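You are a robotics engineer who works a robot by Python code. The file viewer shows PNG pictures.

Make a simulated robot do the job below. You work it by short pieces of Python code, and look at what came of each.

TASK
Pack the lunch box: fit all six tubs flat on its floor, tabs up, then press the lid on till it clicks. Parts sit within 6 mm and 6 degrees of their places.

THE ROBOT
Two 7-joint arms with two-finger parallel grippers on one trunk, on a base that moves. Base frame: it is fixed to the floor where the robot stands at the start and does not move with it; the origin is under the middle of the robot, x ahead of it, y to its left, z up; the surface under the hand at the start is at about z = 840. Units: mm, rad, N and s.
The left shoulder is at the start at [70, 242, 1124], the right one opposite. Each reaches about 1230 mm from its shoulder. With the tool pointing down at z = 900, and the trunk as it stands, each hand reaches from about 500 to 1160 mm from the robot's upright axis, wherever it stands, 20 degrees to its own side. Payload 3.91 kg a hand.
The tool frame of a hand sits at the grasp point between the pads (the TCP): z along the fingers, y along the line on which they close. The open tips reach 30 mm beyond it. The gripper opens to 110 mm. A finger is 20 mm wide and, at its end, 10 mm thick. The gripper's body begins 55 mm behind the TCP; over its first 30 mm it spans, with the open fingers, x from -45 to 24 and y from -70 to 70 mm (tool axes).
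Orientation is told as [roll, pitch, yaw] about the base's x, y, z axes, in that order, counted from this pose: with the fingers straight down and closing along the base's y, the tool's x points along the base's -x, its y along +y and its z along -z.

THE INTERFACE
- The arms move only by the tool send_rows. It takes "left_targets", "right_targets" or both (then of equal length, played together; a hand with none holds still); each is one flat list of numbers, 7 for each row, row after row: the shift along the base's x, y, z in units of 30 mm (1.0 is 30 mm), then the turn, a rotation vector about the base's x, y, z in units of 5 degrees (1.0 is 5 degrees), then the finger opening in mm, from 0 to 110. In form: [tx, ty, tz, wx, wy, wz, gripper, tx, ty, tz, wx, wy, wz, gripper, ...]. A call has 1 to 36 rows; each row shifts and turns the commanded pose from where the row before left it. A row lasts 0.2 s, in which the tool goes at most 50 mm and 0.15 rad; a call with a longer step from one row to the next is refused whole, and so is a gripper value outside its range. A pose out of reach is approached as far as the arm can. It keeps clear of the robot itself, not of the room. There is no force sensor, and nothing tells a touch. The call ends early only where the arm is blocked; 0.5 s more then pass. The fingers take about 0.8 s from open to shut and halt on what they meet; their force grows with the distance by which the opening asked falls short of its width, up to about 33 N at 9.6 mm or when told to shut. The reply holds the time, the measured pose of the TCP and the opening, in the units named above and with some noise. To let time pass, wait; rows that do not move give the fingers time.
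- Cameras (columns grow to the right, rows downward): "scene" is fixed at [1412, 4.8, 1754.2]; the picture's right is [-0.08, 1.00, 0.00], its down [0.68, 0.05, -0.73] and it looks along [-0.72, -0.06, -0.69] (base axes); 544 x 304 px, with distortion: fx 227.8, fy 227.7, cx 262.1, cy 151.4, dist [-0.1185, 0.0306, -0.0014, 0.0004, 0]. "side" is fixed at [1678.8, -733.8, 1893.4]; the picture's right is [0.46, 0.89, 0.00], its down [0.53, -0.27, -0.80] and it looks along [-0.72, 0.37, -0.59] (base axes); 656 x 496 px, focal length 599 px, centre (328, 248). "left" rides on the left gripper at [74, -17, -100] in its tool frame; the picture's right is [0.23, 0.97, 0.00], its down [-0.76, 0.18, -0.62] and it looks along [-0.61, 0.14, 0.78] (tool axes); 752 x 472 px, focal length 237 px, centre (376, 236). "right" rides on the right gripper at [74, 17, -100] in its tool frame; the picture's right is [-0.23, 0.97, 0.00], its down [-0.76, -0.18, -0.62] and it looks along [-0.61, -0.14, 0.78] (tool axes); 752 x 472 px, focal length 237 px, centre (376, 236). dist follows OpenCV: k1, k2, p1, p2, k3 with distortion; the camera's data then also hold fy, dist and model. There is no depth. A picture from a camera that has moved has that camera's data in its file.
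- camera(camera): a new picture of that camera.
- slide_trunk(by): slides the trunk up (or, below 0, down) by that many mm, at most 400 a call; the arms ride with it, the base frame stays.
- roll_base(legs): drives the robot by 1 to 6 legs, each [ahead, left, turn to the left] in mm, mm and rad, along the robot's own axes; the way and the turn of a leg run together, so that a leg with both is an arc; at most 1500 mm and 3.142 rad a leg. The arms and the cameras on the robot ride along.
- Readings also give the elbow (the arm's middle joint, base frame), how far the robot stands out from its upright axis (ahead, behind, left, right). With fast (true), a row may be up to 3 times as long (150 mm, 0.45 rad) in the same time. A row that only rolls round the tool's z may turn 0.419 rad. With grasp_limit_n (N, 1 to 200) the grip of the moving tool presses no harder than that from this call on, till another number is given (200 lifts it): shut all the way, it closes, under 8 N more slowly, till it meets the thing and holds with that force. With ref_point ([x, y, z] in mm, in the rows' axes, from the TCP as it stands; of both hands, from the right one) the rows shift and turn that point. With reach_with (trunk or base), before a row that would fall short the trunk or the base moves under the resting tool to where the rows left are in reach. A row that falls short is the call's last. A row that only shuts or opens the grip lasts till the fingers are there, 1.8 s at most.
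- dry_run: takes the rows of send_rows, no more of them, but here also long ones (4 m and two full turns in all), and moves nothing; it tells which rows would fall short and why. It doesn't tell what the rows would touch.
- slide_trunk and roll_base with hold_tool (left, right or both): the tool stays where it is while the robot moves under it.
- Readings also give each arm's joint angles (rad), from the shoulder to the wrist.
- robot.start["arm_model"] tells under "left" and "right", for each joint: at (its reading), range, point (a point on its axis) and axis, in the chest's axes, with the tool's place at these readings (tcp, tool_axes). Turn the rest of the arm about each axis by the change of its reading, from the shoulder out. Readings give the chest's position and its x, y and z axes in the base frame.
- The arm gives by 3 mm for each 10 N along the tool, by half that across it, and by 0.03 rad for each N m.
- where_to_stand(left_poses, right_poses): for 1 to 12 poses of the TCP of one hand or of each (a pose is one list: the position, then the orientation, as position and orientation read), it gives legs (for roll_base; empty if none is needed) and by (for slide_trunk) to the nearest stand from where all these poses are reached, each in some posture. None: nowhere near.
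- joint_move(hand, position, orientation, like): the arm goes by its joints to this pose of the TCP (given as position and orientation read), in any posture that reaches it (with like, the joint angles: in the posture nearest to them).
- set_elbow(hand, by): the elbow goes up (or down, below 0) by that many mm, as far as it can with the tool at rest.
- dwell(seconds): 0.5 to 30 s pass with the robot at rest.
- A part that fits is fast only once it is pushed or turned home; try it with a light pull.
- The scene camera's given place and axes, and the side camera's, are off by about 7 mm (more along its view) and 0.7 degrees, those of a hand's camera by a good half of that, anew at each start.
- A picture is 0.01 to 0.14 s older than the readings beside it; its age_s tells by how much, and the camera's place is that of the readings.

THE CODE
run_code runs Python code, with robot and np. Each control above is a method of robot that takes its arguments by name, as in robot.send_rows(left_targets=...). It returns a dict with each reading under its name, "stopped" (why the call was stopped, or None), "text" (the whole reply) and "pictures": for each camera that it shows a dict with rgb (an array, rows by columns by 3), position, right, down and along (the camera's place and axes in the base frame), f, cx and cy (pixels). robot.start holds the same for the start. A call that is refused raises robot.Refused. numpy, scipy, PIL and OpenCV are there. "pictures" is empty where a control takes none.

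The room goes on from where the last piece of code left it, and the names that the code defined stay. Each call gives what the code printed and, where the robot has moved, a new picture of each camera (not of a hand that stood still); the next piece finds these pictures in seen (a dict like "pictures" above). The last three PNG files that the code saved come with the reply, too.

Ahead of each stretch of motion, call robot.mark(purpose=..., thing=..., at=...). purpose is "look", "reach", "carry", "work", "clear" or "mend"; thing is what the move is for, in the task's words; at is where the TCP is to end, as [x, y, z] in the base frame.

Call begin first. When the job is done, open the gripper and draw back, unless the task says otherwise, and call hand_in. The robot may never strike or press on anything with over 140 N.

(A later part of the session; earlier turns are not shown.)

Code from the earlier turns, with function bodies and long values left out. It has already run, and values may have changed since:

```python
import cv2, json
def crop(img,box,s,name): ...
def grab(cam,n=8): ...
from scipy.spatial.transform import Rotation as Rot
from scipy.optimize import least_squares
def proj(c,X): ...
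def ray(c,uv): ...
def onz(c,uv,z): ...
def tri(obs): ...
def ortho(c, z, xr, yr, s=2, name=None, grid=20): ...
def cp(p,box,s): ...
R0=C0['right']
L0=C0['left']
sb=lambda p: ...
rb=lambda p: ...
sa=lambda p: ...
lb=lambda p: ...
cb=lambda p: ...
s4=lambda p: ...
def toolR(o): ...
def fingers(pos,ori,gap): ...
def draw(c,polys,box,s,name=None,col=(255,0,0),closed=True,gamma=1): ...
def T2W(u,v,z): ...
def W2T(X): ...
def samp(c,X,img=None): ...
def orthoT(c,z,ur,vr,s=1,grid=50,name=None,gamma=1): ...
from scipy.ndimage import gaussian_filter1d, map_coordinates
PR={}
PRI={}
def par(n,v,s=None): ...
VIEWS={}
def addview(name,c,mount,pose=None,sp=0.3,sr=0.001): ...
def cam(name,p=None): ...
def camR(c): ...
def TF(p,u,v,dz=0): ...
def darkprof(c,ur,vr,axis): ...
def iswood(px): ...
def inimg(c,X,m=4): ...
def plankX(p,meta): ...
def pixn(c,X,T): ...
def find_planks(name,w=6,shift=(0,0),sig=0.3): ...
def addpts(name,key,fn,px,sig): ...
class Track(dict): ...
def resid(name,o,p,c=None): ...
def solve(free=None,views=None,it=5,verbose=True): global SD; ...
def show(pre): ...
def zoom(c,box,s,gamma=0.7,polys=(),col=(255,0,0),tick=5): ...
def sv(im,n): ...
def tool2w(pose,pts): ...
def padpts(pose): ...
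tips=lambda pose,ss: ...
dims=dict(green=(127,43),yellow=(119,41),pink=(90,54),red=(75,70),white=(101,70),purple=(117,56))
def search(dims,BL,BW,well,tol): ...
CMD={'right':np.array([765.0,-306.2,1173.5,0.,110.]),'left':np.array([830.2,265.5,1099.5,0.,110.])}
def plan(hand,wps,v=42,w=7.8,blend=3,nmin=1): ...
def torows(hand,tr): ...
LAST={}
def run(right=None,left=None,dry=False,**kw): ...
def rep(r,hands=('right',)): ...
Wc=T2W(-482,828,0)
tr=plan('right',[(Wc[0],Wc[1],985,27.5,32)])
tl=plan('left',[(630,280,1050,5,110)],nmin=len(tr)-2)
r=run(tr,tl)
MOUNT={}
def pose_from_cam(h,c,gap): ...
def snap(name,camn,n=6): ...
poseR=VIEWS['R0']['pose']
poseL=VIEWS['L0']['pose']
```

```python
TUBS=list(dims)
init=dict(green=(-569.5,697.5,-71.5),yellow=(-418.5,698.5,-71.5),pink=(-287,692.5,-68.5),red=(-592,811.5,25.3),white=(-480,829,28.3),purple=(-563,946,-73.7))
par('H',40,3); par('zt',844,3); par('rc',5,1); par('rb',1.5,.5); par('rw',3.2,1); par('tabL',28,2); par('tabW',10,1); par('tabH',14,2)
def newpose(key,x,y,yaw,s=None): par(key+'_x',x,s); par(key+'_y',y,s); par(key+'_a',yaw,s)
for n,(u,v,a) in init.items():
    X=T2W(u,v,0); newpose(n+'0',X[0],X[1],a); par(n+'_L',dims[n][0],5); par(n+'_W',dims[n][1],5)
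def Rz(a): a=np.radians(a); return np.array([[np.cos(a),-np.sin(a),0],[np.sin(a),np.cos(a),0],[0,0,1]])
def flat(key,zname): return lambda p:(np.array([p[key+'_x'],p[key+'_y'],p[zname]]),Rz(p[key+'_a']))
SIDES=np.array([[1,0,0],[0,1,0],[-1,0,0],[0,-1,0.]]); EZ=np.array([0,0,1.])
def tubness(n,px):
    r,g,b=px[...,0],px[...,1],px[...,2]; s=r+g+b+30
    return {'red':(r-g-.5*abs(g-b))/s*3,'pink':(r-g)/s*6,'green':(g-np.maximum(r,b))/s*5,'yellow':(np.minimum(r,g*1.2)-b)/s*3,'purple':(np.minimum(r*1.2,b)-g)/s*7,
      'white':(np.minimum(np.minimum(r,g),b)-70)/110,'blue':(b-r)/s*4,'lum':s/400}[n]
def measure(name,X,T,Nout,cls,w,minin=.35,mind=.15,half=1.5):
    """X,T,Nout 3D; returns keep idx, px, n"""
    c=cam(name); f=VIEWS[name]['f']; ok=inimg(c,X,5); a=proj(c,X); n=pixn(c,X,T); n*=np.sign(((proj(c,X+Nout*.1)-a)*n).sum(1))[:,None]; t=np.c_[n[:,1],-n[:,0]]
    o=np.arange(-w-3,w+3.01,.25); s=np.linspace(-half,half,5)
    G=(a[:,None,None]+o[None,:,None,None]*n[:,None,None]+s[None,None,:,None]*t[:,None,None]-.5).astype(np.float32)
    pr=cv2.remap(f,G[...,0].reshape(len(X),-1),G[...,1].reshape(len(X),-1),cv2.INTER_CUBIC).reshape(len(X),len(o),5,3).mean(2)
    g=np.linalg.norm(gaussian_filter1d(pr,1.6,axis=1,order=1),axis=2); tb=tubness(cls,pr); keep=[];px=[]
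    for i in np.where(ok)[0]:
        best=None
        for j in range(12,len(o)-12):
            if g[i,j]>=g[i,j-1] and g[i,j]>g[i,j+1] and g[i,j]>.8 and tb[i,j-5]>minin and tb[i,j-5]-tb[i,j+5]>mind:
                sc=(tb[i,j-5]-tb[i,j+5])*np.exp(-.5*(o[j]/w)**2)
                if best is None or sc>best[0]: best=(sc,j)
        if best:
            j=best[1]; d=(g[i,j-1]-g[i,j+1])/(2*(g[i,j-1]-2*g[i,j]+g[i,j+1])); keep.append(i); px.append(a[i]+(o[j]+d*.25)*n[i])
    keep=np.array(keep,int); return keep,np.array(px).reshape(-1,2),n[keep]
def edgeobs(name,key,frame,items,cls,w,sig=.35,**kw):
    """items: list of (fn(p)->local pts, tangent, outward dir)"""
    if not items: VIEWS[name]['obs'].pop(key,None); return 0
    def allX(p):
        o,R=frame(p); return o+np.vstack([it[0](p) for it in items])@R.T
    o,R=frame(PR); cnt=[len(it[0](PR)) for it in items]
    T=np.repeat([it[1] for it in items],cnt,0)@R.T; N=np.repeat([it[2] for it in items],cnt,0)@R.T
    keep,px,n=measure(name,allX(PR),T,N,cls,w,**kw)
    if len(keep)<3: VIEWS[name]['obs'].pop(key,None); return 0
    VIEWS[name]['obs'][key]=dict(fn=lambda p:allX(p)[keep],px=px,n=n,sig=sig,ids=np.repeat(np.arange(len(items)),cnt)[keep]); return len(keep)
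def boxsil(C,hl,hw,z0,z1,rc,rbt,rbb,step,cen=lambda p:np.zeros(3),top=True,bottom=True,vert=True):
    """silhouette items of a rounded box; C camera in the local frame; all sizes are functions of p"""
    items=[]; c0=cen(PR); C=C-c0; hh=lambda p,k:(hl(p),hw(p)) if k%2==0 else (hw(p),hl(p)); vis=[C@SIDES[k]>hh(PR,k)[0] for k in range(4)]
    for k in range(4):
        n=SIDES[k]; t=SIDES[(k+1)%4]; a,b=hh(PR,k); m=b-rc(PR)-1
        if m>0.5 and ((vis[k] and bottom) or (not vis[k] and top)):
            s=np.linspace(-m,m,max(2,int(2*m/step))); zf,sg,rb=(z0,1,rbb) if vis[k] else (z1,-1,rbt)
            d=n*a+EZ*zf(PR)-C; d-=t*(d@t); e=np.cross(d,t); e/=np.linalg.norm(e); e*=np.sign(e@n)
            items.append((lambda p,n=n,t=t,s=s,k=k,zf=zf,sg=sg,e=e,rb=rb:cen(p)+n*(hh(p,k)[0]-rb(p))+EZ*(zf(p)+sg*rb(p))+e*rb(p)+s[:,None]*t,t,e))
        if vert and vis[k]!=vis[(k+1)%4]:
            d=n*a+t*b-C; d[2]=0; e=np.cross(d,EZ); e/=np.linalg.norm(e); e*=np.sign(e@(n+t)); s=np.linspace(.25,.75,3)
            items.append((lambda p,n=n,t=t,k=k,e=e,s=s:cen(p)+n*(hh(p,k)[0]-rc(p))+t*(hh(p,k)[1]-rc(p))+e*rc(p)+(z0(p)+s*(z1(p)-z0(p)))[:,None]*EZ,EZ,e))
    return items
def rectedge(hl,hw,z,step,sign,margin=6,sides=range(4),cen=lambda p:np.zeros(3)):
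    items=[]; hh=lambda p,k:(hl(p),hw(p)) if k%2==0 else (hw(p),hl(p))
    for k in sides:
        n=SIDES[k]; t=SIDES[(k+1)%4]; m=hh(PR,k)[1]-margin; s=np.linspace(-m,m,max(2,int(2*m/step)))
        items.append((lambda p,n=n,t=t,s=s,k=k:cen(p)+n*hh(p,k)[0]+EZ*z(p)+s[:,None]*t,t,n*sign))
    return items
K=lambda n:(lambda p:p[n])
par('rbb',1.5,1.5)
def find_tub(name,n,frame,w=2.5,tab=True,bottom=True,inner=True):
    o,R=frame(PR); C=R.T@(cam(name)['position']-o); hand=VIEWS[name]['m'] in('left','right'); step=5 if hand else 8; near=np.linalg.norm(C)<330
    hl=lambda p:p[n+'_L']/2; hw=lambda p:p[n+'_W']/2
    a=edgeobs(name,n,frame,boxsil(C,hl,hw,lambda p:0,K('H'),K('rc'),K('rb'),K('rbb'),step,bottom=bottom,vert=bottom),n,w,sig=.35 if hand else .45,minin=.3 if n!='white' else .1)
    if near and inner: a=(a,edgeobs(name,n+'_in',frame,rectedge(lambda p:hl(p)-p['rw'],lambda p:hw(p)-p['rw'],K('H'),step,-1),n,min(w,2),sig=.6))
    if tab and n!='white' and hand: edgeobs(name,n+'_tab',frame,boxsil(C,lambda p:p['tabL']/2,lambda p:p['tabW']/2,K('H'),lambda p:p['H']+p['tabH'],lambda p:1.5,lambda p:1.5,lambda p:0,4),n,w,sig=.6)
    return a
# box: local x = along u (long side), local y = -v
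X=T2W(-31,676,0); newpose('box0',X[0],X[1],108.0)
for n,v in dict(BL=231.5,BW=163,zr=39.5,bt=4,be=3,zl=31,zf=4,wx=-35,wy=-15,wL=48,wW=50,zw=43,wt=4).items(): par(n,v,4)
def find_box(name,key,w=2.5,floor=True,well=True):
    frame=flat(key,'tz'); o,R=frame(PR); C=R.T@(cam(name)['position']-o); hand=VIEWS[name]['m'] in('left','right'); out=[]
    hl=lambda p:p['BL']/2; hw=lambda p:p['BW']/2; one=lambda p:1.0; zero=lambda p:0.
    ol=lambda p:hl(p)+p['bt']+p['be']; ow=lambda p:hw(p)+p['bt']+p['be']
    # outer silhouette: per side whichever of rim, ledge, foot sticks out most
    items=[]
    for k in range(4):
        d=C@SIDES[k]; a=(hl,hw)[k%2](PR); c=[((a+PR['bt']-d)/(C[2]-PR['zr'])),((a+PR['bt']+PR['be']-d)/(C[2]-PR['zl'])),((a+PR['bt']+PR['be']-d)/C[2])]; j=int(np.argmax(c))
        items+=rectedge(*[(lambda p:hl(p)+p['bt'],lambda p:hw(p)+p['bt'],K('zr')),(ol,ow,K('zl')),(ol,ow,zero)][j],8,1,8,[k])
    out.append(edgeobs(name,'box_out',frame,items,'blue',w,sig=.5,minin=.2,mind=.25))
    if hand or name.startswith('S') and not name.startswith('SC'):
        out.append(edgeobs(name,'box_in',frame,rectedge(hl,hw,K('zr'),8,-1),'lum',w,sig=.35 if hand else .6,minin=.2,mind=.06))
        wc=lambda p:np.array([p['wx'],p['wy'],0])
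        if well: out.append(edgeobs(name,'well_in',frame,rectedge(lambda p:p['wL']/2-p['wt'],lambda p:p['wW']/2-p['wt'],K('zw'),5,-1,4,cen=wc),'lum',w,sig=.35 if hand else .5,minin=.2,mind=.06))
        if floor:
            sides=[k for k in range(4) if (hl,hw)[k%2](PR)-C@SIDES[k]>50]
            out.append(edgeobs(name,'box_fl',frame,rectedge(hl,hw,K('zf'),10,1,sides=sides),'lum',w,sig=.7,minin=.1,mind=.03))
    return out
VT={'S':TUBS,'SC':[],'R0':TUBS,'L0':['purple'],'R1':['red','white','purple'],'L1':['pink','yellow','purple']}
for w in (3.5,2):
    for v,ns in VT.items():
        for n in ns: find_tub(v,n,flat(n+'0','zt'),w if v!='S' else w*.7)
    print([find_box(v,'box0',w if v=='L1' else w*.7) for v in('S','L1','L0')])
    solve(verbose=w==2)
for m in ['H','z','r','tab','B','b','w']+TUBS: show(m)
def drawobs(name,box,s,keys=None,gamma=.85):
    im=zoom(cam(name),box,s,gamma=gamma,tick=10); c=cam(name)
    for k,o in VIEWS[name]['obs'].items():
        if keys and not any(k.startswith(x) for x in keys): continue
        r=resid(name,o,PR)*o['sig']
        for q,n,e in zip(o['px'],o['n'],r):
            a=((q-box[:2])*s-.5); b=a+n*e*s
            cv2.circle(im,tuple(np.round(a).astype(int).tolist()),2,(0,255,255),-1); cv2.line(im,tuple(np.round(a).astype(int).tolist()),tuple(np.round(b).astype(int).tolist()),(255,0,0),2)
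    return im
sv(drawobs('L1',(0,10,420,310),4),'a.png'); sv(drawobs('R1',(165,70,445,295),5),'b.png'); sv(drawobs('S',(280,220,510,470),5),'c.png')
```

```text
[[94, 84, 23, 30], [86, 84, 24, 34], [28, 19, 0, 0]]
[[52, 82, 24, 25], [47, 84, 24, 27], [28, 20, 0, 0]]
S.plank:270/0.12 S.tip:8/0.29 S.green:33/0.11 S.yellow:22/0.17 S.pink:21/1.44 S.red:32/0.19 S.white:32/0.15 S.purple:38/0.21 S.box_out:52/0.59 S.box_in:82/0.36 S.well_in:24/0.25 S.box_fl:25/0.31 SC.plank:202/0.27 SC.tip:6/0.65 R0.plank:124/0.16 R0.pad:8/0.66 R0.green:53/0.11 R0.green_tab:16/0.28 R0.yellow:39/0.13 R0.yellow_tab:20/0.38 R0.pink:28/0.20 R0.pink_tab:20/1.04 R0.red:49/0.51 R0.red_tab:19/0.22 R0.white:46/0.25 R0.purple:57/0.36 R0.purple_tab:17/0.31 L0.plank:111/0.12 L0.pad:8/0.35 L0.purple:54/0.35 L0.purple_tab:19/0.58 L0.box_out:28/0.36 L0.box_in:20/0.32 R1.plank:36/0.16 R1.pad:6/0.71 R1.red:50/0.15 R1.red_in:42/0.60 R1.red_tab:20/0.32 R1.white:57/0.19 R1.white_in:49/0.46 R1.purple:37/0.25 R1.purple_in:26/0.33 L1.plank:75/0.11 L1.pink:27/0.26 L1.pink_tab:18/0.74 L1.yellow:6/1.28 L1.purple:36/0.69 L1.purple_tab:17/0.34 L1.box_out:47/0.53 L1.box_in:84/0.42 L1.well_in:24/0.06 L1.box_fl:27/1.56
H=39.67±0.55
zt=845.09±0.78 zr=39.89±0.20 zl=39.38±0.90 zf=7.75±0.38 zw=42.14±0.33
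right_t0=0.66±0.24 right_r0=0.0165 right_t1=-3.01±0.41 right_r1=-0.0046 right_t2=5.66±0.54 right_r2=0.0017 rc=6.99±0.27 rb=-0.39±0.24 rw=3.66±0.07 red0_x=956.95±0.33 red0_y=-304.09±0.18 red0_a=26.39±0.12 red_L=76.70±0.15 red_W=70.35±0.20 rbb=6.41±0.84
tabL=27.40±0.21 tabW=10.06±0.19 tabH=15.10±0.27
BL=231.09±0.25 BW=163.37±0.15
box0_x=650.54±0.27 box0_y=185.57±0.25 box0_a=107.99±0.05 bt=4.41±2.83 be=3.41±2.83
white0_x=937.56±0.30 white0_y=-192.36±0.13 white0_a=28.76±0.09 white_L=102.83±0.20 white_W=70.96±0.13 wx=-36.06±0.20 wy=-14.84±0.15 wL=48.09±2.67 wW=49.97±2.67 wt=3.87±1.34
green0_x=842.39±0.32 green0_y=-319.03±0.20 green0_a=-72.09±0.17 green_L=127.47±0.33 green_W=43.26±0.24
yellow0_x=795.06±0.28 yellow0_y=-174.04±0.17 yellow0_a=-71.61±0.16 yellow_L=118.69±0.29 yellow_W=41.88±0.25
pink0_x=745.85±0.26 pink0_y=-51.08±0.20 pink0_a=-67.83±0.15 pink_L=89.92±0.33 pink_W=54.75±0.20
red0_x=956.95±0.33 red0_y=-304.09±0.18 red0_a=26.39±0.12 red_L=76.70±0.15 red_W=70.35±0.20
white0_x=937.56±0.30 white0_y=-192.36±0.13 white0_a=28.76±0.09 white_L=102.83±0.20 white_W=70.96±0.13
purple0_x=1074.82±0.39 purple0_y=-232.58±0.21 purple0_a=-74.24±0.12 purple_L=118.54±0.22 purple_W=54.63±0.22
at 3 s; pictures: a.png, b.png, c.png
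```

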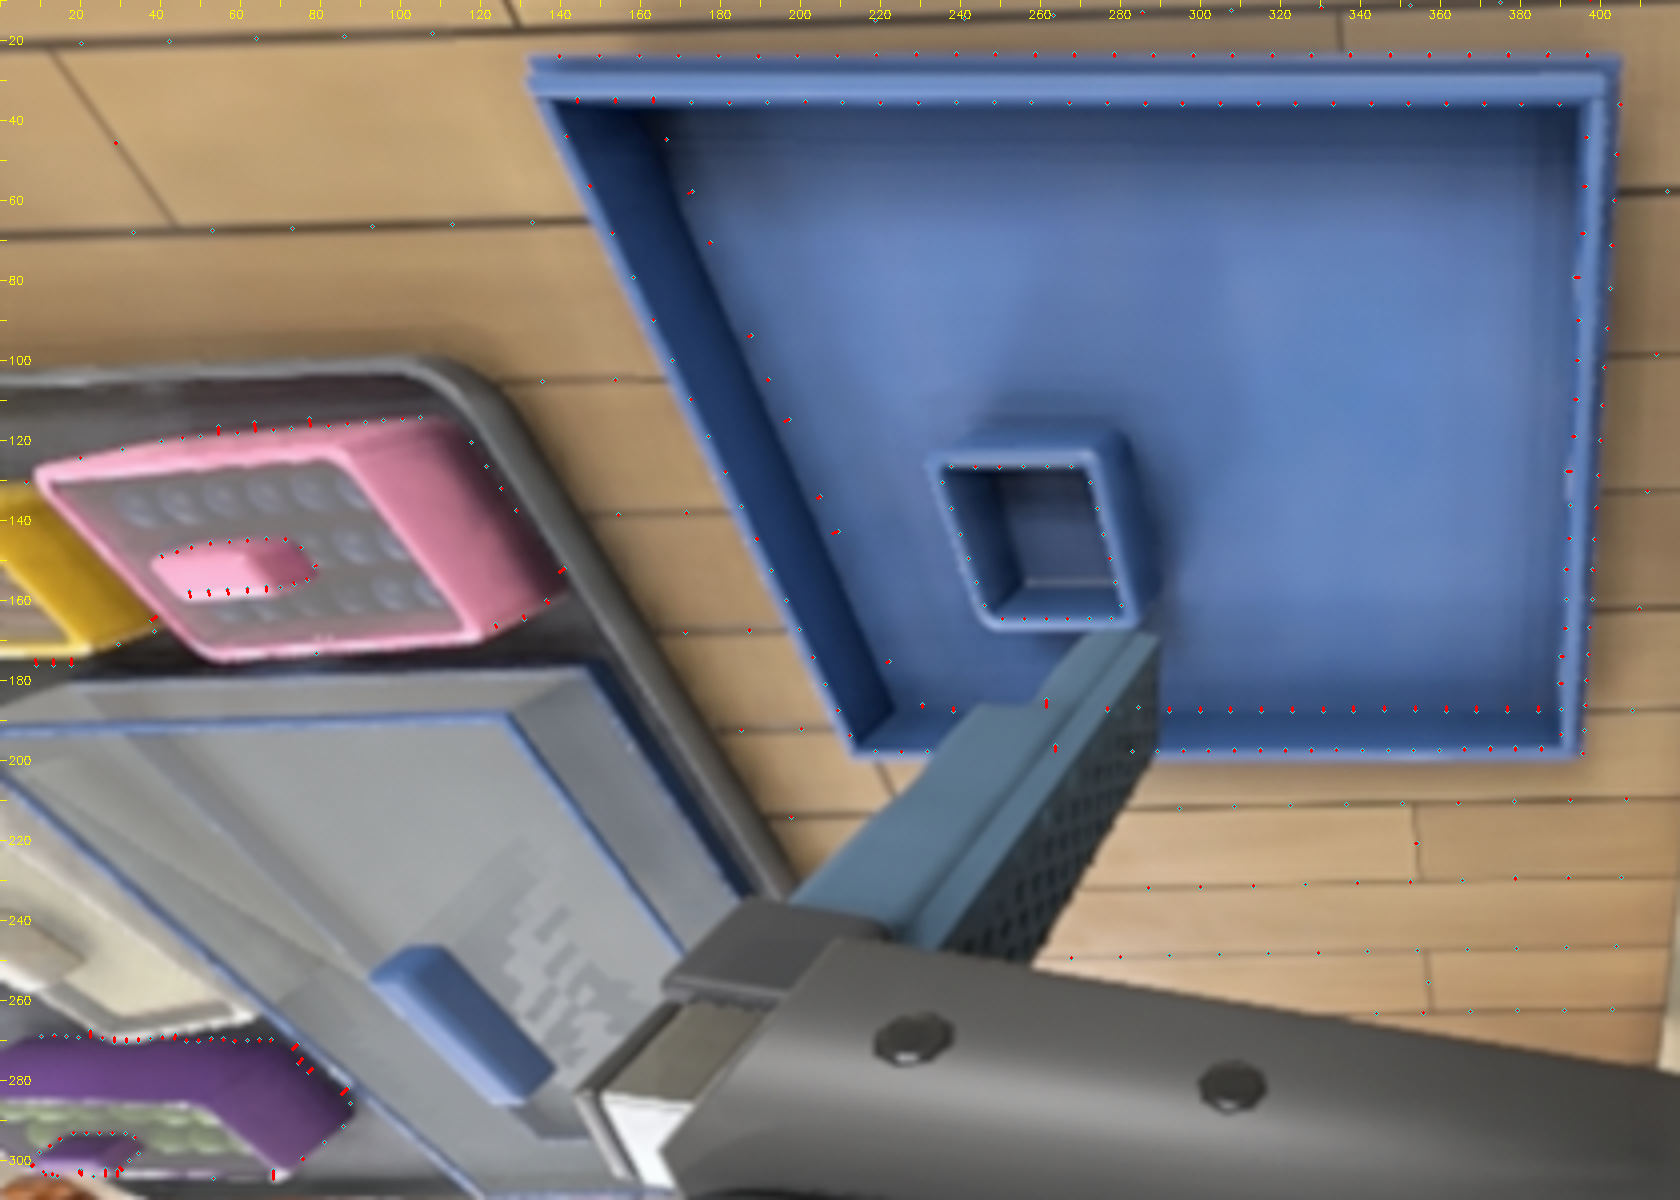

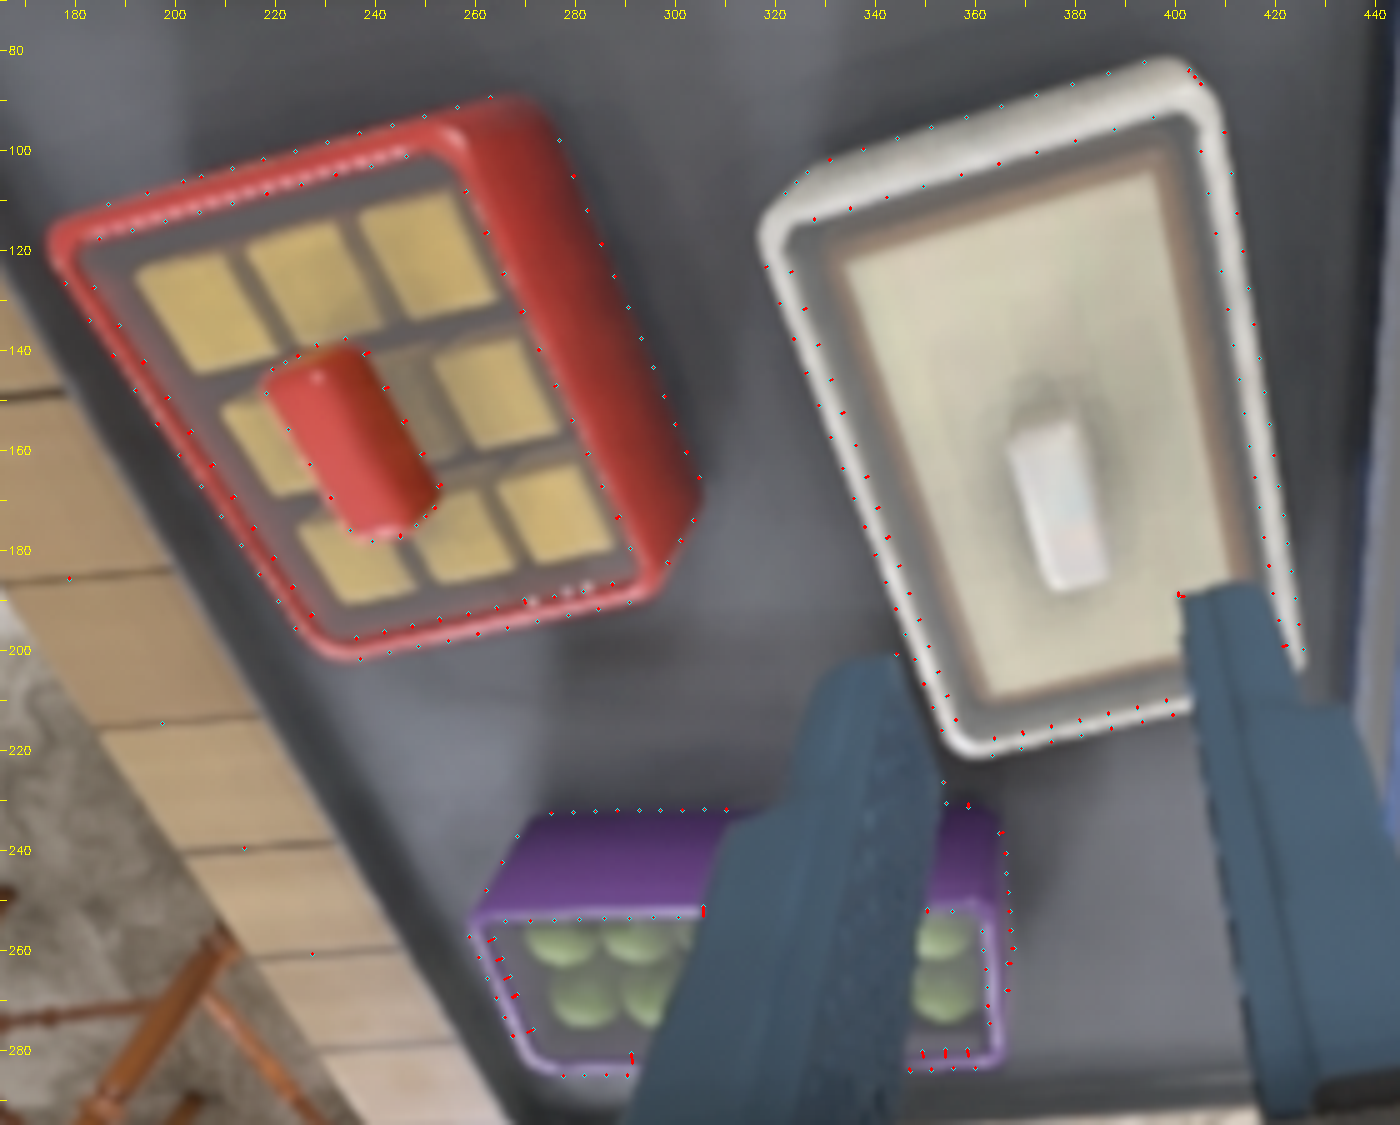

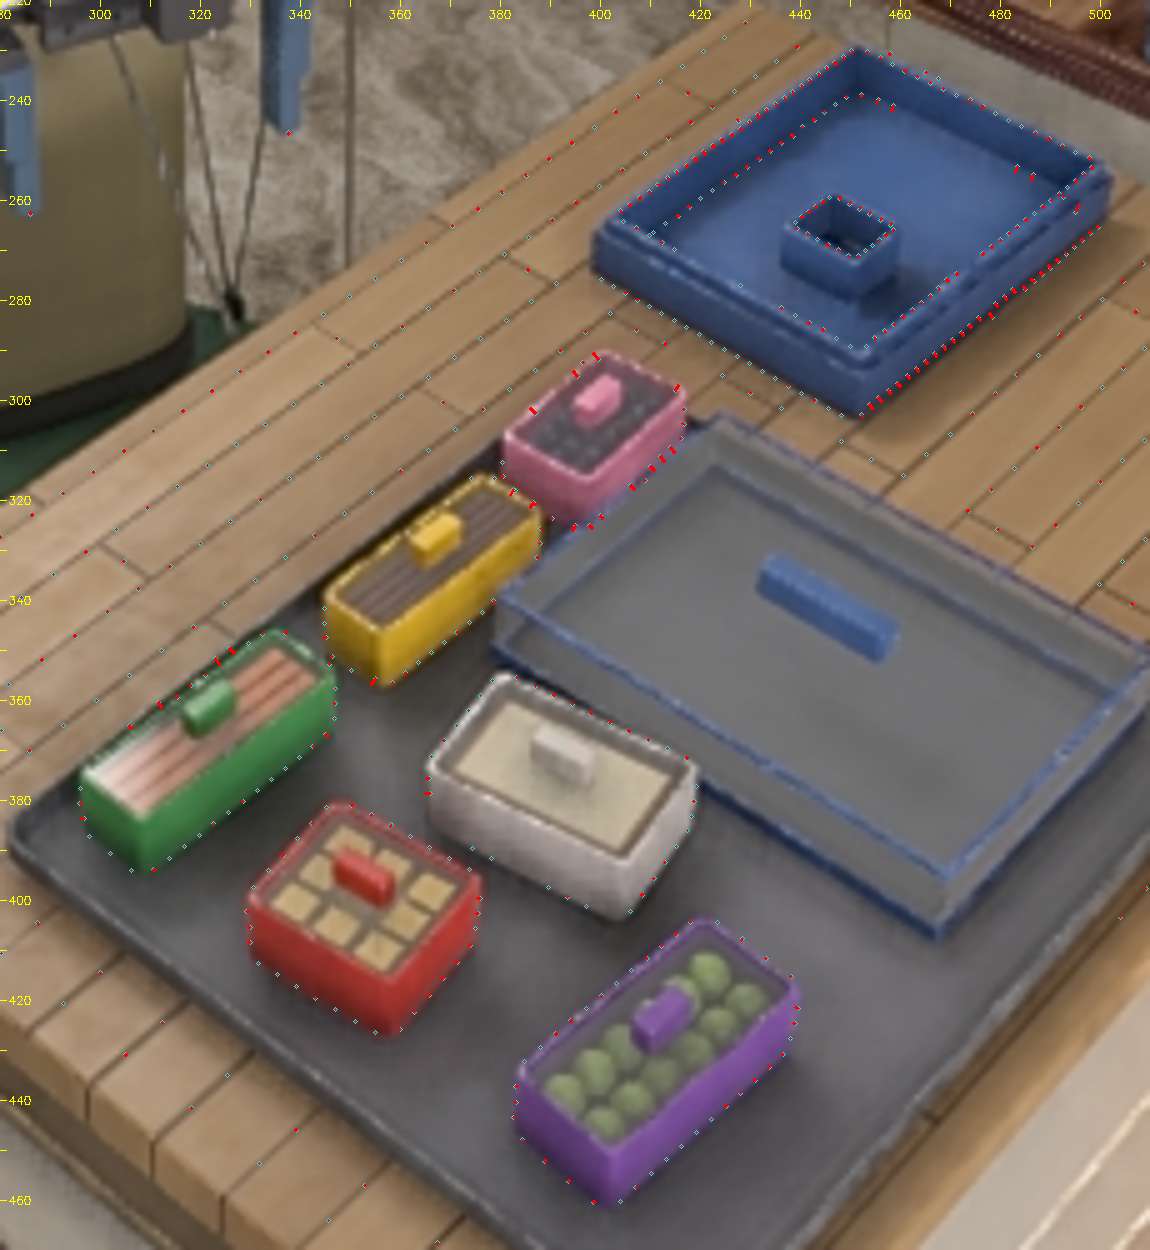

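```python
def profile(name,a,b,w=7):
    a=np.array(a,float);b=np.array(b,float); t=(b-a)/np.linalg.norm(b-a); n=np.array([-t[1],t[0]]); o=np.arange(-w,w+.01,.25); s=np.linspace(0,1,40)
    G=(a+s[None,:,None]*(b-a)+o[:,None,None]*n-.5).astype(np.float32)
    return o,cv2.remap(VIEWS[name]['f'],G[...,0],G[...,1],cv2.INTER_CUBIC).mean(1)
from scipy.special import erf
def fitstep(o,y):
    r=least_squares(lambda q:q[0]+q[1]*.5*(1+erf((o-q[2])/q[3]/2**.5))-y,[y[0],y[-1]-y[0],0,1]); return np.round(r.x[2:],2),round(np.sqrt(np.mean(r.fun**2))/abs(r.x[1]),4)
for nm,a,b in [('R0',(610,304),(650,346)),('R0',(284.5,217),(295,235)),('R1',(345,97),(385,85.3)),('L0',(450.5,231),(460,255)),('L1',(300,35.7),(370,35.9)),('L0',(440,282.8),(500,291))]:
    o,pr=profile(nm,a,b,4); y=pr.mean(1); print(nm,np.round(y[::3]).astype(int),[fitstep(o,(y/255)**g) for g in(1,1.5,2.2)])
o,pr=profile('R1',(326,140),(346,193),8); print(np.round(pr.mean(1)[::2]).astype(int))
o,pr=profile('L1',(300,30),(370,30),10); print(np.round(pr.mean(1)[::2]).astype(int))
o,pr=profile('L1',(400,60),(398,110),10); print(np.round(pr.mean(1)[::2]).astype(int))
```

```text
R0 [151 120  91  78  78  81  81  81  81  81  81] [(array([-3.23,  0.63]), np.float64(0.0172)), (array([-3.33,  0.66]), np.float64(0.0137)), (array([-3.48,  0.69]), np.float64(0.0097))]
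R0 [142 147 155 157 143 109  73  55  55  61  63] [(array([-0.16,  0.62]), np.float64(0.0435)), (array([-0.25,  0.6 ]), np.float64(0.047)), (array([-0.36,  0.57]), np.float64(0.0558))]
R1 [ 54  53  52  51  56  75 101 123 136 143 150] [(array([0.55, 1.13]), np.float64(0.0259)), (array([0.74, 1.19]), np.float64(0.0247)), (array([1.02, 1.26]), np.float64(0.0236))]
L0 [ 94  94  94  93  97 120 159 186 193 191 189] [(array([0.18, 0.68]), np.float64(0.0125)), (array([0.25, 0.67]), np.float64(0.0143)), (array([0.34, 0.64]), np.float64(0.0172))]
L1 [133 133 131 122 111  99  78  59  51  51  54] [(array([-0.08,  1.19]), np.float64(0.0297)), (array([-0.26,  1.25]), np.float64(0.0263)), (array([-0.51,  1.29]), np.float64(0.0223))]
L0 [142 144 144 133 105  75  60  59  60  61  60] [(array([-0.93,  0.72]), np.float64(0.0132)), (array([-1.02,  0.72]), np.float64(0.0133)), (array([-1.14,  0.69]), np.float64(0.015))]
[102 101 101 102 103 105 108 111 116 124 137 153 171 187 199 202 196 176
 147 115  88  74  70  72  73  74  75  75  76  77  78  79  80]
[102 101 100 100 100 101 104 108 113 114 109  99  90  84  79  82  89 103
 119 132 137 136 135 133 133 133 132 129 123 115 110 101  87  72  60  53
  50  51  52  54  56]
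[ 83  81  80  79  78  77  75  73  72  71  71  71  72  71  69  67  66  69
  75  85  97 110 119 125 128 127 123 116 109 102  97  93  90  88  87  87
  87  88  90  91  93]
at 3 s; pictures: none, as the robot has not moved
```

```python
def resid(name,o,p,c=None):
    c=c or cam(name,p); r=((proj(c,o['fn'](p))-o['px'])*o['n']).sum(1)
    if 'bias' in o: r=r+o['bias'](p)
    return r/o['sig']
par('bias_far',0.3,0.2); par('bias_box',0.3,0.2); PRI['rb']=(1.2,.3); PRI['zl']=(31,1.5)
_ft=find_tub
def find_tub2(name,n,frame,w=2.5,**kw):
    a=_ft(name,n,frame,w,**kw); o,R=frame(PR); C=cam(name)['position']; ob=VIEWS[name]['obs'].get(n)
    if ob:
        X=ob['fn'](PR); c=cam(name); istop=((X-o)@R[:,2])>PR['H']-4
        mmpp=((X-C)@c['along'])/c['f']; far=np.clip((mmpp-.8)/.9,0,1.2); k=istop*far
        ob['bias']=lambda p,k=k:k*p['bias_far']; ob['sig']=np.where(istop,.3+.5*far,.5+.2*far)
    return a
def find_box2(name,key,w=2.5,**kw):
    a=find_box(name,key,w,**kw); c=cam(name)
    for k in('box_in','well_in'):
        ob=VIEWS[name]['obs'].get(k)
        if ob:
            far=np.clip((((ob['fn'](PR)-c['position'])@c['along'])/c['f']-.8)/.9,0,1.2); ob['bias']=lambda p,far=far:far*p['bias_box']; ob['sig']=.4+.4*far
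    for k in('box_out','box_fl'):
        if k in VIEWS[name]['obs']: VIEWS[name]['obs'][k]['sig']=1.0
    return a
VT['L1']=['pink']
for k in list(VIEWS['L1']['obs']):
    if k.startswith(('yellow','purple')): del VIEWS['L1']['obs'][k]
for w in (2.5,2):
    for v,ns in VT.items():
        for n in ns: find_tub2(v,n,flat(n+'0','zt'),w if v!='S' else w*.7)
    [find_box2(v,'box0',w if v=='L1' else w*.7) for v in('S','L1','L0')]
    solve(verbose=w==2)
for m in ['H','z','r','tab','B','b','w','tz','f','green','yellow','pink','purple']: show(m)
def slack():
    p=PR; L=lambda n:p[n+'_L']; W=lambda n:p[n+'_W']
    u0=p['BL']/2+p['wx']-p['wL']/2; u1=u0+p['wL']; v0=p['BW']/2-p['wy']-p['wW']/2; v1=v0+p['wW']
    print('well u',round(u0,1),round(u1,1),'v',round(v0,1),round(v1,1))
    for k,v in {'u white+green':p['BL']-L('white')-L('green'),'u pink+yellow+purple':p['BL']-W('pink')-L('yellow')-W('purple'),'u pink|well':u0-W('pink'),'u well|red+purple':p['BL']-u1-W('red')-W('purple'),
      'v white+pink':p['BW']-W('white')-L('pink'),'v white|well':v0-W('white'),'v well|yellow':p['BW']-v1-W('yellow'),'v green+red+yellow':p['BW']-W('green')-L('red')-W('yellow'),'v green+purple':p['BW']-W('green')-L('purple')}.items(): print(' ',k,round(v,1))
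slack()
```

```text
S.plank:270/0.12 S.tip:8/0.26 S.green:34/0.18 S.yellow:22/0.17 S.pink:23/1.51 S.red:32/0.24 S.white:32/0.24 S.purple:38/0.18 S.box_out:96/0.66 S.box_in:81/0.53 S.well_in:23/0.25 S.box_fl:30/0.97 SC.plank:202/0.27 SC.tip:6/0.53 R0.plank:124/0.17 R0.pad:8/0.58 R0.green:54/0.11 R0.green_tab:16/0.29 R0.yellow:41/0.15 R0.yellow_tab:20/0.37 R0.pink:29/0.28 R0.pink_tab:20/1.10 R0.red:52/0.53 R0.red_tab:19/0.37 R0.white:48/0.24 R0.purple:58/0.51 R0.purple_tab:16/0.61 L0.plank:111/0.10 L0.pad:8/0.34 L0.purple:54/0.41 L0.purple_tab:19/0.78 L0.box_out:30/0.79 L0.box_in:20/0.30 R1.plank:36/0.14 R1.pad:6/0.55 R1.red:52/0.20 R1.red_in:42/0.73 R1.red_tab:20/0.38 R1.white:59/0.11 R1.white_in:49/0.32 R1.purple:39/0.49 R1.purple_in:27/0.29 L1.plank:75/0.13 L1.pink:32/0.36 L1.pink_tab:18/0.89 L1.box_out:86/0.41 L1.box_in:84/0.30 L1.well_in:24/0.07 L1.box_fl:33/0.56
H=38.25±0.76
zt=845.82±0.93 zr=39.42±0.27 zl=32.39±1.24 zf=11.01±0.43 zw=42.20±0.55
right_t0=0.60±0.25 right_r0=0.0149 right_t1=-3.24±0.41 right_r1=-0.0039 right_t2=6.04±0.55 right_r2=0.0012 rc=6.61±0.35 rb=0.32±0.22 rw=3.64±0.08 red0_x=957.56±0.36 red0_y=-303.91±0.20 red0_a=26.41±0.14 red_L=76.76±0.18 red_W=70.52±0.24 rbb=4.68±1.08
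tabL=27.40±0.22 tabW=9.93±0.20 tabH=15.15±0.30
BL=231.94±0.31 BW=163.41±0.18
box0_x=650.79±0.29 box0_y=185.52±0.28 box0_a=107.98±0.05 bt=3.63±0.24 be=4.50±0.26 bias_far=0.32±0.07 bias_box=0.0495
white0_x=938.14±0.32 white0_y=-192.03±0.15 white0_a=28.86±0.10 white_L=102.99±0.23 white_W=71.01±0.14 wx=-35.93±0.32 wy=-14.83±0.24 wL=48.09±2.68 wW=49.99±2.68 wt=3.85±1.34
tz=840.23±0.59
fw=9.64±0.09 fz=30.40±0.56 fg=0.96±0.15
green0_x=842.91±0.39 green0_y=-319.16±0.28 green0_a=-72.15±0.32 green_L=127.19±0.63 green_W=42.82±0.42
yellow0_x=795.54±0.32 yellow0_y=-174.06±0.23 yellow0_a=-71.46±0.30 yellow_L=118.70±0.50 yellow_W=41.45±0.44
pink0_x=746.08±0.28 pink0_y=-50.96±0.24 pink0_a=-67.98±0.24 pink_L=90.45±0.50 pink_W=54.29±0.29
purple0_x=1075.55±0.44 purple0_y=-232.28±0.24 purple0_a=-74.37±0.19 purple_L=118.36±0.32 purple_W=54.47±0.32
well u 56.0 104.1 v 71.5 121.5
  u white+green 1.8
  u pink+yellow+purple 4.5
  u pink|well 1.7
  u well|red+purple 2.9
  v white+pink 1.9
  v white|well 0.5
  v well|yellow 0.4
  v green+red+yellow 2.4
  v green+purple 2.2
at 3 s; pictures: none, as the robot has not moved
```

```python
def here(name): 
    p=VIEWS[name]['pose']; return np.r_[p[0],np.degrees(p[1][2])]
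OFF=CMD['right'][:4]-here('R1'); print(OFF)
tgt=np.array([PR['white0_x'],PR['white0_y'],917.0,PR['white0_a']])+OFF
tr=plan('right',[(tgt[0],tgt[1],tgt[2]+25,tgt[3],26),(*tgt,26,14)],v=25)
tl=plan('left',[(430,430,1110,0,110)])
run(tr,tl,dry=True)
```

```text
[ 0.68141752 -1.10730838 -2.05531393  0.03804388]
9 rows: every row is in reach
at 3 s; pictures: scene, side
```

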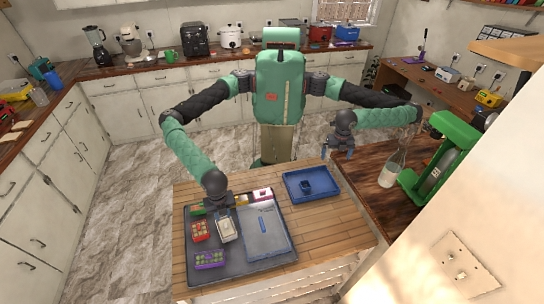

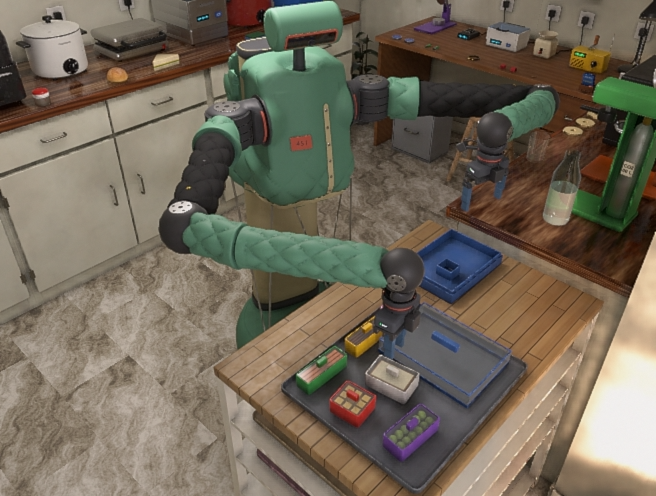

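```python
robot.mark(purpose='reach',thing='white tub',at=[938,-192,917])
r=run(tr,tl)
snap('R2','right')
print(find_planks('R2',3))
for w in(3,2):
    for n in('white','red'): print(find_tub2('R2',n,flat(n+'0','zt'),w))
    solve(verbose=w==2)
for m in ['H','z','r','tab','white','tz','f','R2']: show(m)
sv(drawobs('R2',(60,20,480,290),4),'a.png')
```

```text
t=5.6 right: cmd [ 938.8 -193.1  914.9   28.9   26. ] meas [937.4, -191.5, 917.2] [-0.17  0.   28.71] gap 26.4 elbow [542.6, -510.7, 1109.5] q [1.531, 0.586, -1.524, 1.347, -1.616, 1.581, -2.883]
t=5.6 left: cmd [ 430.  430. 1110.    0.  110.] meas [427.2, 429.5, 1110.8] [ 0.    0.11 -0.06] gap 110.0 elbow [104.4, 782.0, 1140.7] q [1.614, 1.566, -1.133, 2.431, -1.201, 1.873, -2.222]
R2 pose [ 938.53 -191.8   918.02] [-0.22 -0.04 28.62] 26.4 sd [0. 0. 0.]
(12, 0)
(49, 35)
(51, 42)
(49, 38)
(50, 42)
S.plank:270/0.12 S.tip:8/0.27 S.green:34/0.19 S.yellow:22/0.16 S.pink:23/1.51 S.red:32/0.22 S.white:32/0.26 S.purple:38/0.15 S.box_out:96/0.67 S.box_in:81/0.53 S.well_in:23/0.25 S.box_fl:30/0.97 SC.plank:202/0.27 SC.tip:6/0.51 R0.plank:124/0.18 R0.pad:8/0.59 R0.green:54/0.12 R0.green_tab:16/0.27 R0.yellow:41/0.14 R0.yellow_tab:20/0.45 R0.pink:29/0.25 R0.pink_tab:20/1.20 R0.red:52/0.51 R0.red_tab:19/0.38 R0.white:48/0.26 R0.purple:58/0.52 R0.purple_tab:16/0.60 L0.plank:111/0.10 L0.pad:8/0.36 L0.purple:54/0.38 L0.purple_tab:19/0.72 L0.box_out:30/0.79 L0.box_in:20/0.30 R1.plank:36/0.15 R1.pad:6/0.57 R1.red:52/0.18 R1.red_in:42/0.67 R1.red_tab:20/0.51 R1.white:59/0.14 R1.white_in:49/0.32 R1.purple:39/0.54 R1.purple_in:27/0.33 L1.plank:75/0.12 L1.pink:32/0.36 L1.pink_tab:18/0.95 L1.box_out:86/0.41 L1.box_in:84/0.30 L1.well_in:24/0.07 L1.box_fl:33/0.56 R2.plank:12/0.11 R2.white:49/0.18 R2.white_in:38/0.80 R2.red:50/0.24 R2.red_in:42/0.58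 R2.red_tab:18/0.79
H=37.83±0.74
zt=846.04±0.91 zr=39.41±0.27 zl=32.37±1.24 zf=11.00±0.43 zw=42.19±0.55
right_t0=0.74±0.21 right_r0=0.0149 right_t1=-3.34±0.39 right_r1=-0.0037 right_t2=5.94±0.54 right_r2=0.0016 rc=6.51±0.25 rb=0.14±0.16 rw=3.49±0.06 red0_x=957.71±0.34 red0_y=-303.94±0.19 red0_a=26.35±0.09 red_L=76.71±0.14 red_W=70.42±0.19 rbb=4.27±1.04
tabL=27.50±0.16 tabW=9.56±0.18 tabH=15.74±0.19
white0_x=938.27±0.31 white0_y=-192.00±0.14 white0_a=28.93±0.07 white_L=102.95±0.18 white_W=70.90±0.12
tz=840.21±0.58
fw=9.64±0.09 fz=30.36±0.56 fg=0.95±0.15
R2_vt0=0.26±0.20 R2_vr0=0.0008 R2_vt1=-0.13±0.21 R2_vr1=0.0005 R2_vt2=-0.24±0.20 R2_vr2=0.0007
at 6 s; pictures: scene, right, left, side, a.png
```

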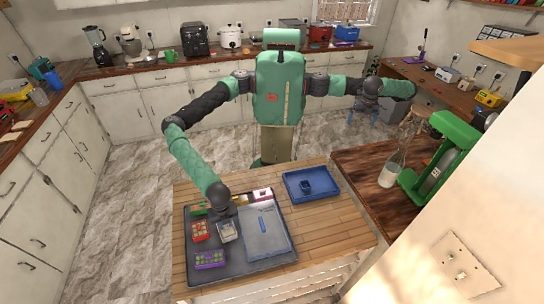

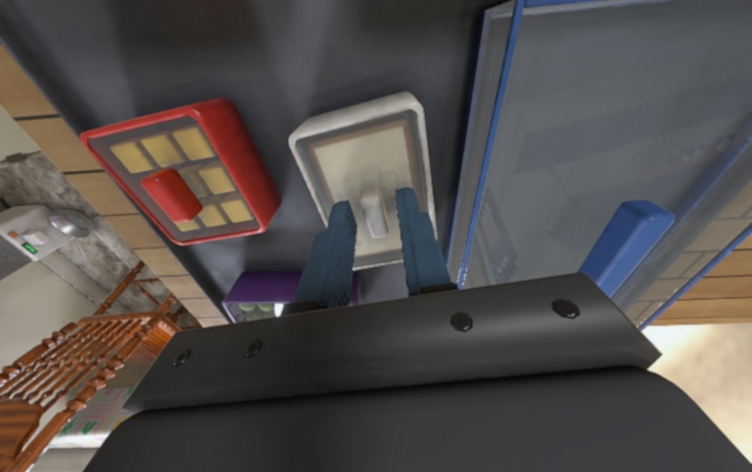

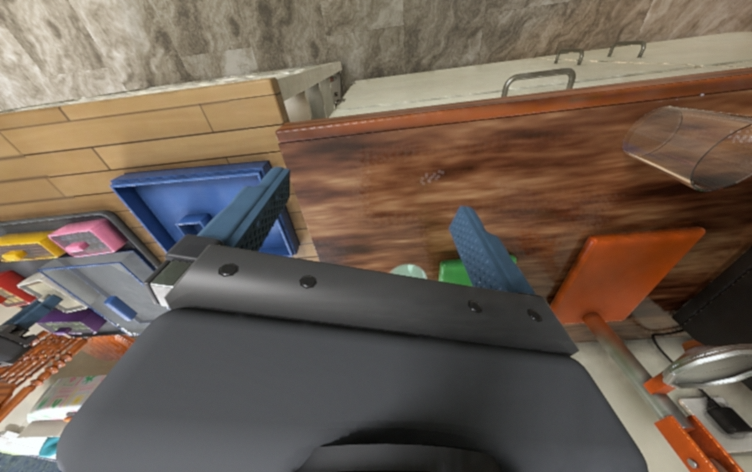

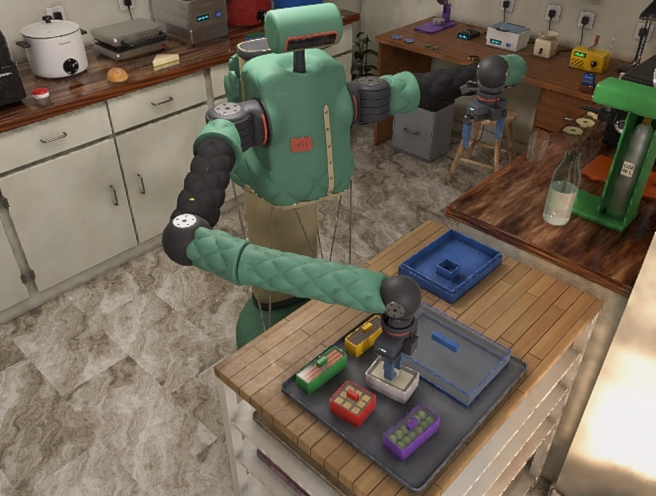

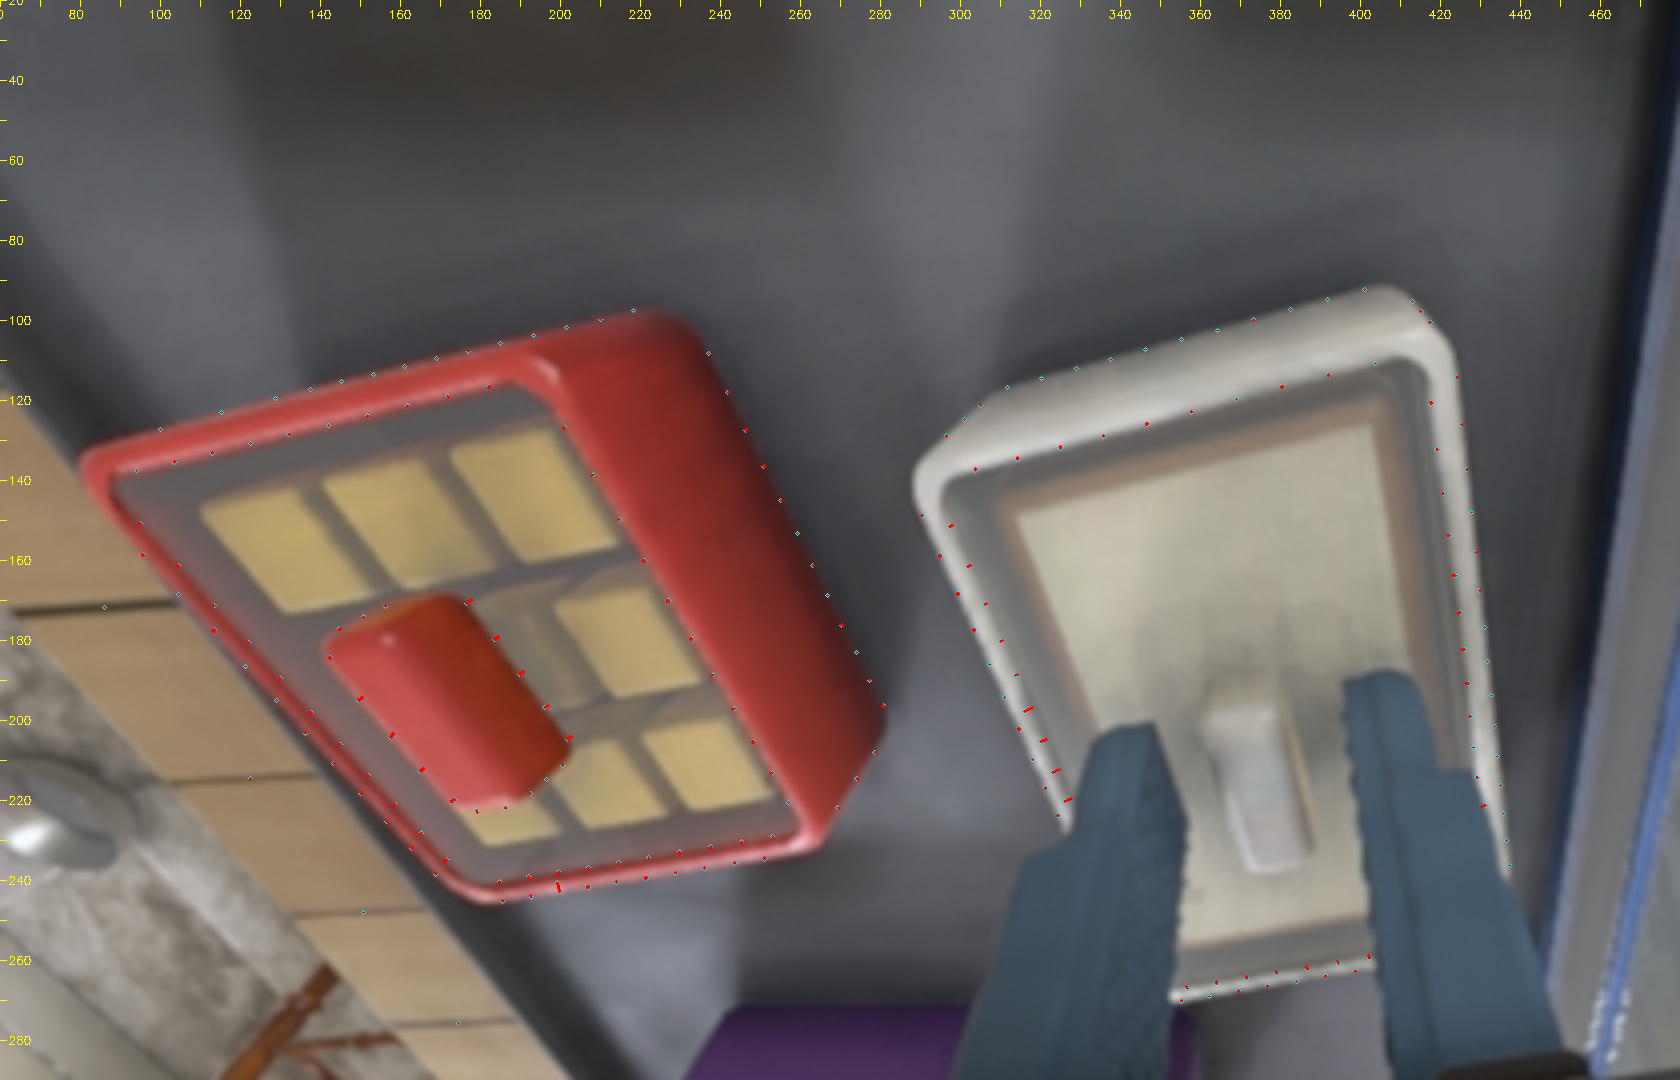

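```python
def grip(g,**kw):
    q=CMD['right'].copy(); q[4]=g; return run(q[None],**kw)
def boxpt(key,u,v):
    """u,v from the inner corner nearest the robot's right"""
    o,R=flat(key,'tz')(PR); return o+R@np.array([u-PR['BL']/2,PR['BW']/2-v,0])
def boxuv(key,X):
    o,R=flat(key,'tz')(PR); q=R.T@(np.asarray(X)-o); return np.array([q[0]+PR['BL']/2,PR['BW']/2-q[1],q[2]])
OFF=CMD['right'][:4]-here('R2'); print(OFF)
robot.mark(purpose='reach',thing='white tub',at=[938,-192,917])
r=grip(0)
P_=boxpt('box0',52.8,35.8); print(P_)
robot.mark(purpose='carry',thing='white tub',at=[round(P_[0]),round(P_[1]),964])
c=CMD['right']; ya=PR['box0_a']-180+OFF[3]
tr=plan('right',[(c[0],c[1],c[2]+45,c[3],0,25),(c[0]-25,c[1]+25,992,c[3]-8,0),(P_[0]+OFF[0],P_[1]+OFF[1],988,ya,0),(P_[0]+OFF[0],P_[1]+OFF[1],964+OFF[2],ya,0,18)])
run(tr,dry=True)
if 7<r['right_finger_gap']<12: r=run(tr); snap('R3','right')
```

```text
[ 0.29156728 -1.33685162 -3.07296278  0.27228462]
t=6.5 right: cmd [ 938.8 -193.1  914.9   28.9    0. ] meas [937.4, -191.8, 916.7] [-0.17  0.11 28.71] gap 11.0 elbow [540.7, -509.0, 1105.8] q [1.531, 0.586, -1.524, 1.346, -1.614, 1.583, -2.885]
[626.69498261 111.22350686 840.20841513]
19 rows: every row is in reach
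t=10.8 right: cmd [627.  109.9 960.9 -71.7   0. ] meas [625.5, 111.0, 963.1] [ -0.23  -0.17 -71.62] gap 11.0 elbow [589.1, -394.1, 1142.8] q [1.597, 0.347, -1.534, 1.937, -1.536, 1.606, -0.298]
R3 pose [627.22 111.92 964.44] [ -0.22  -0.37 -71.79] 11.0 sd [0. 0. 0.]
at 11 s; pictures: scene, right, side
```

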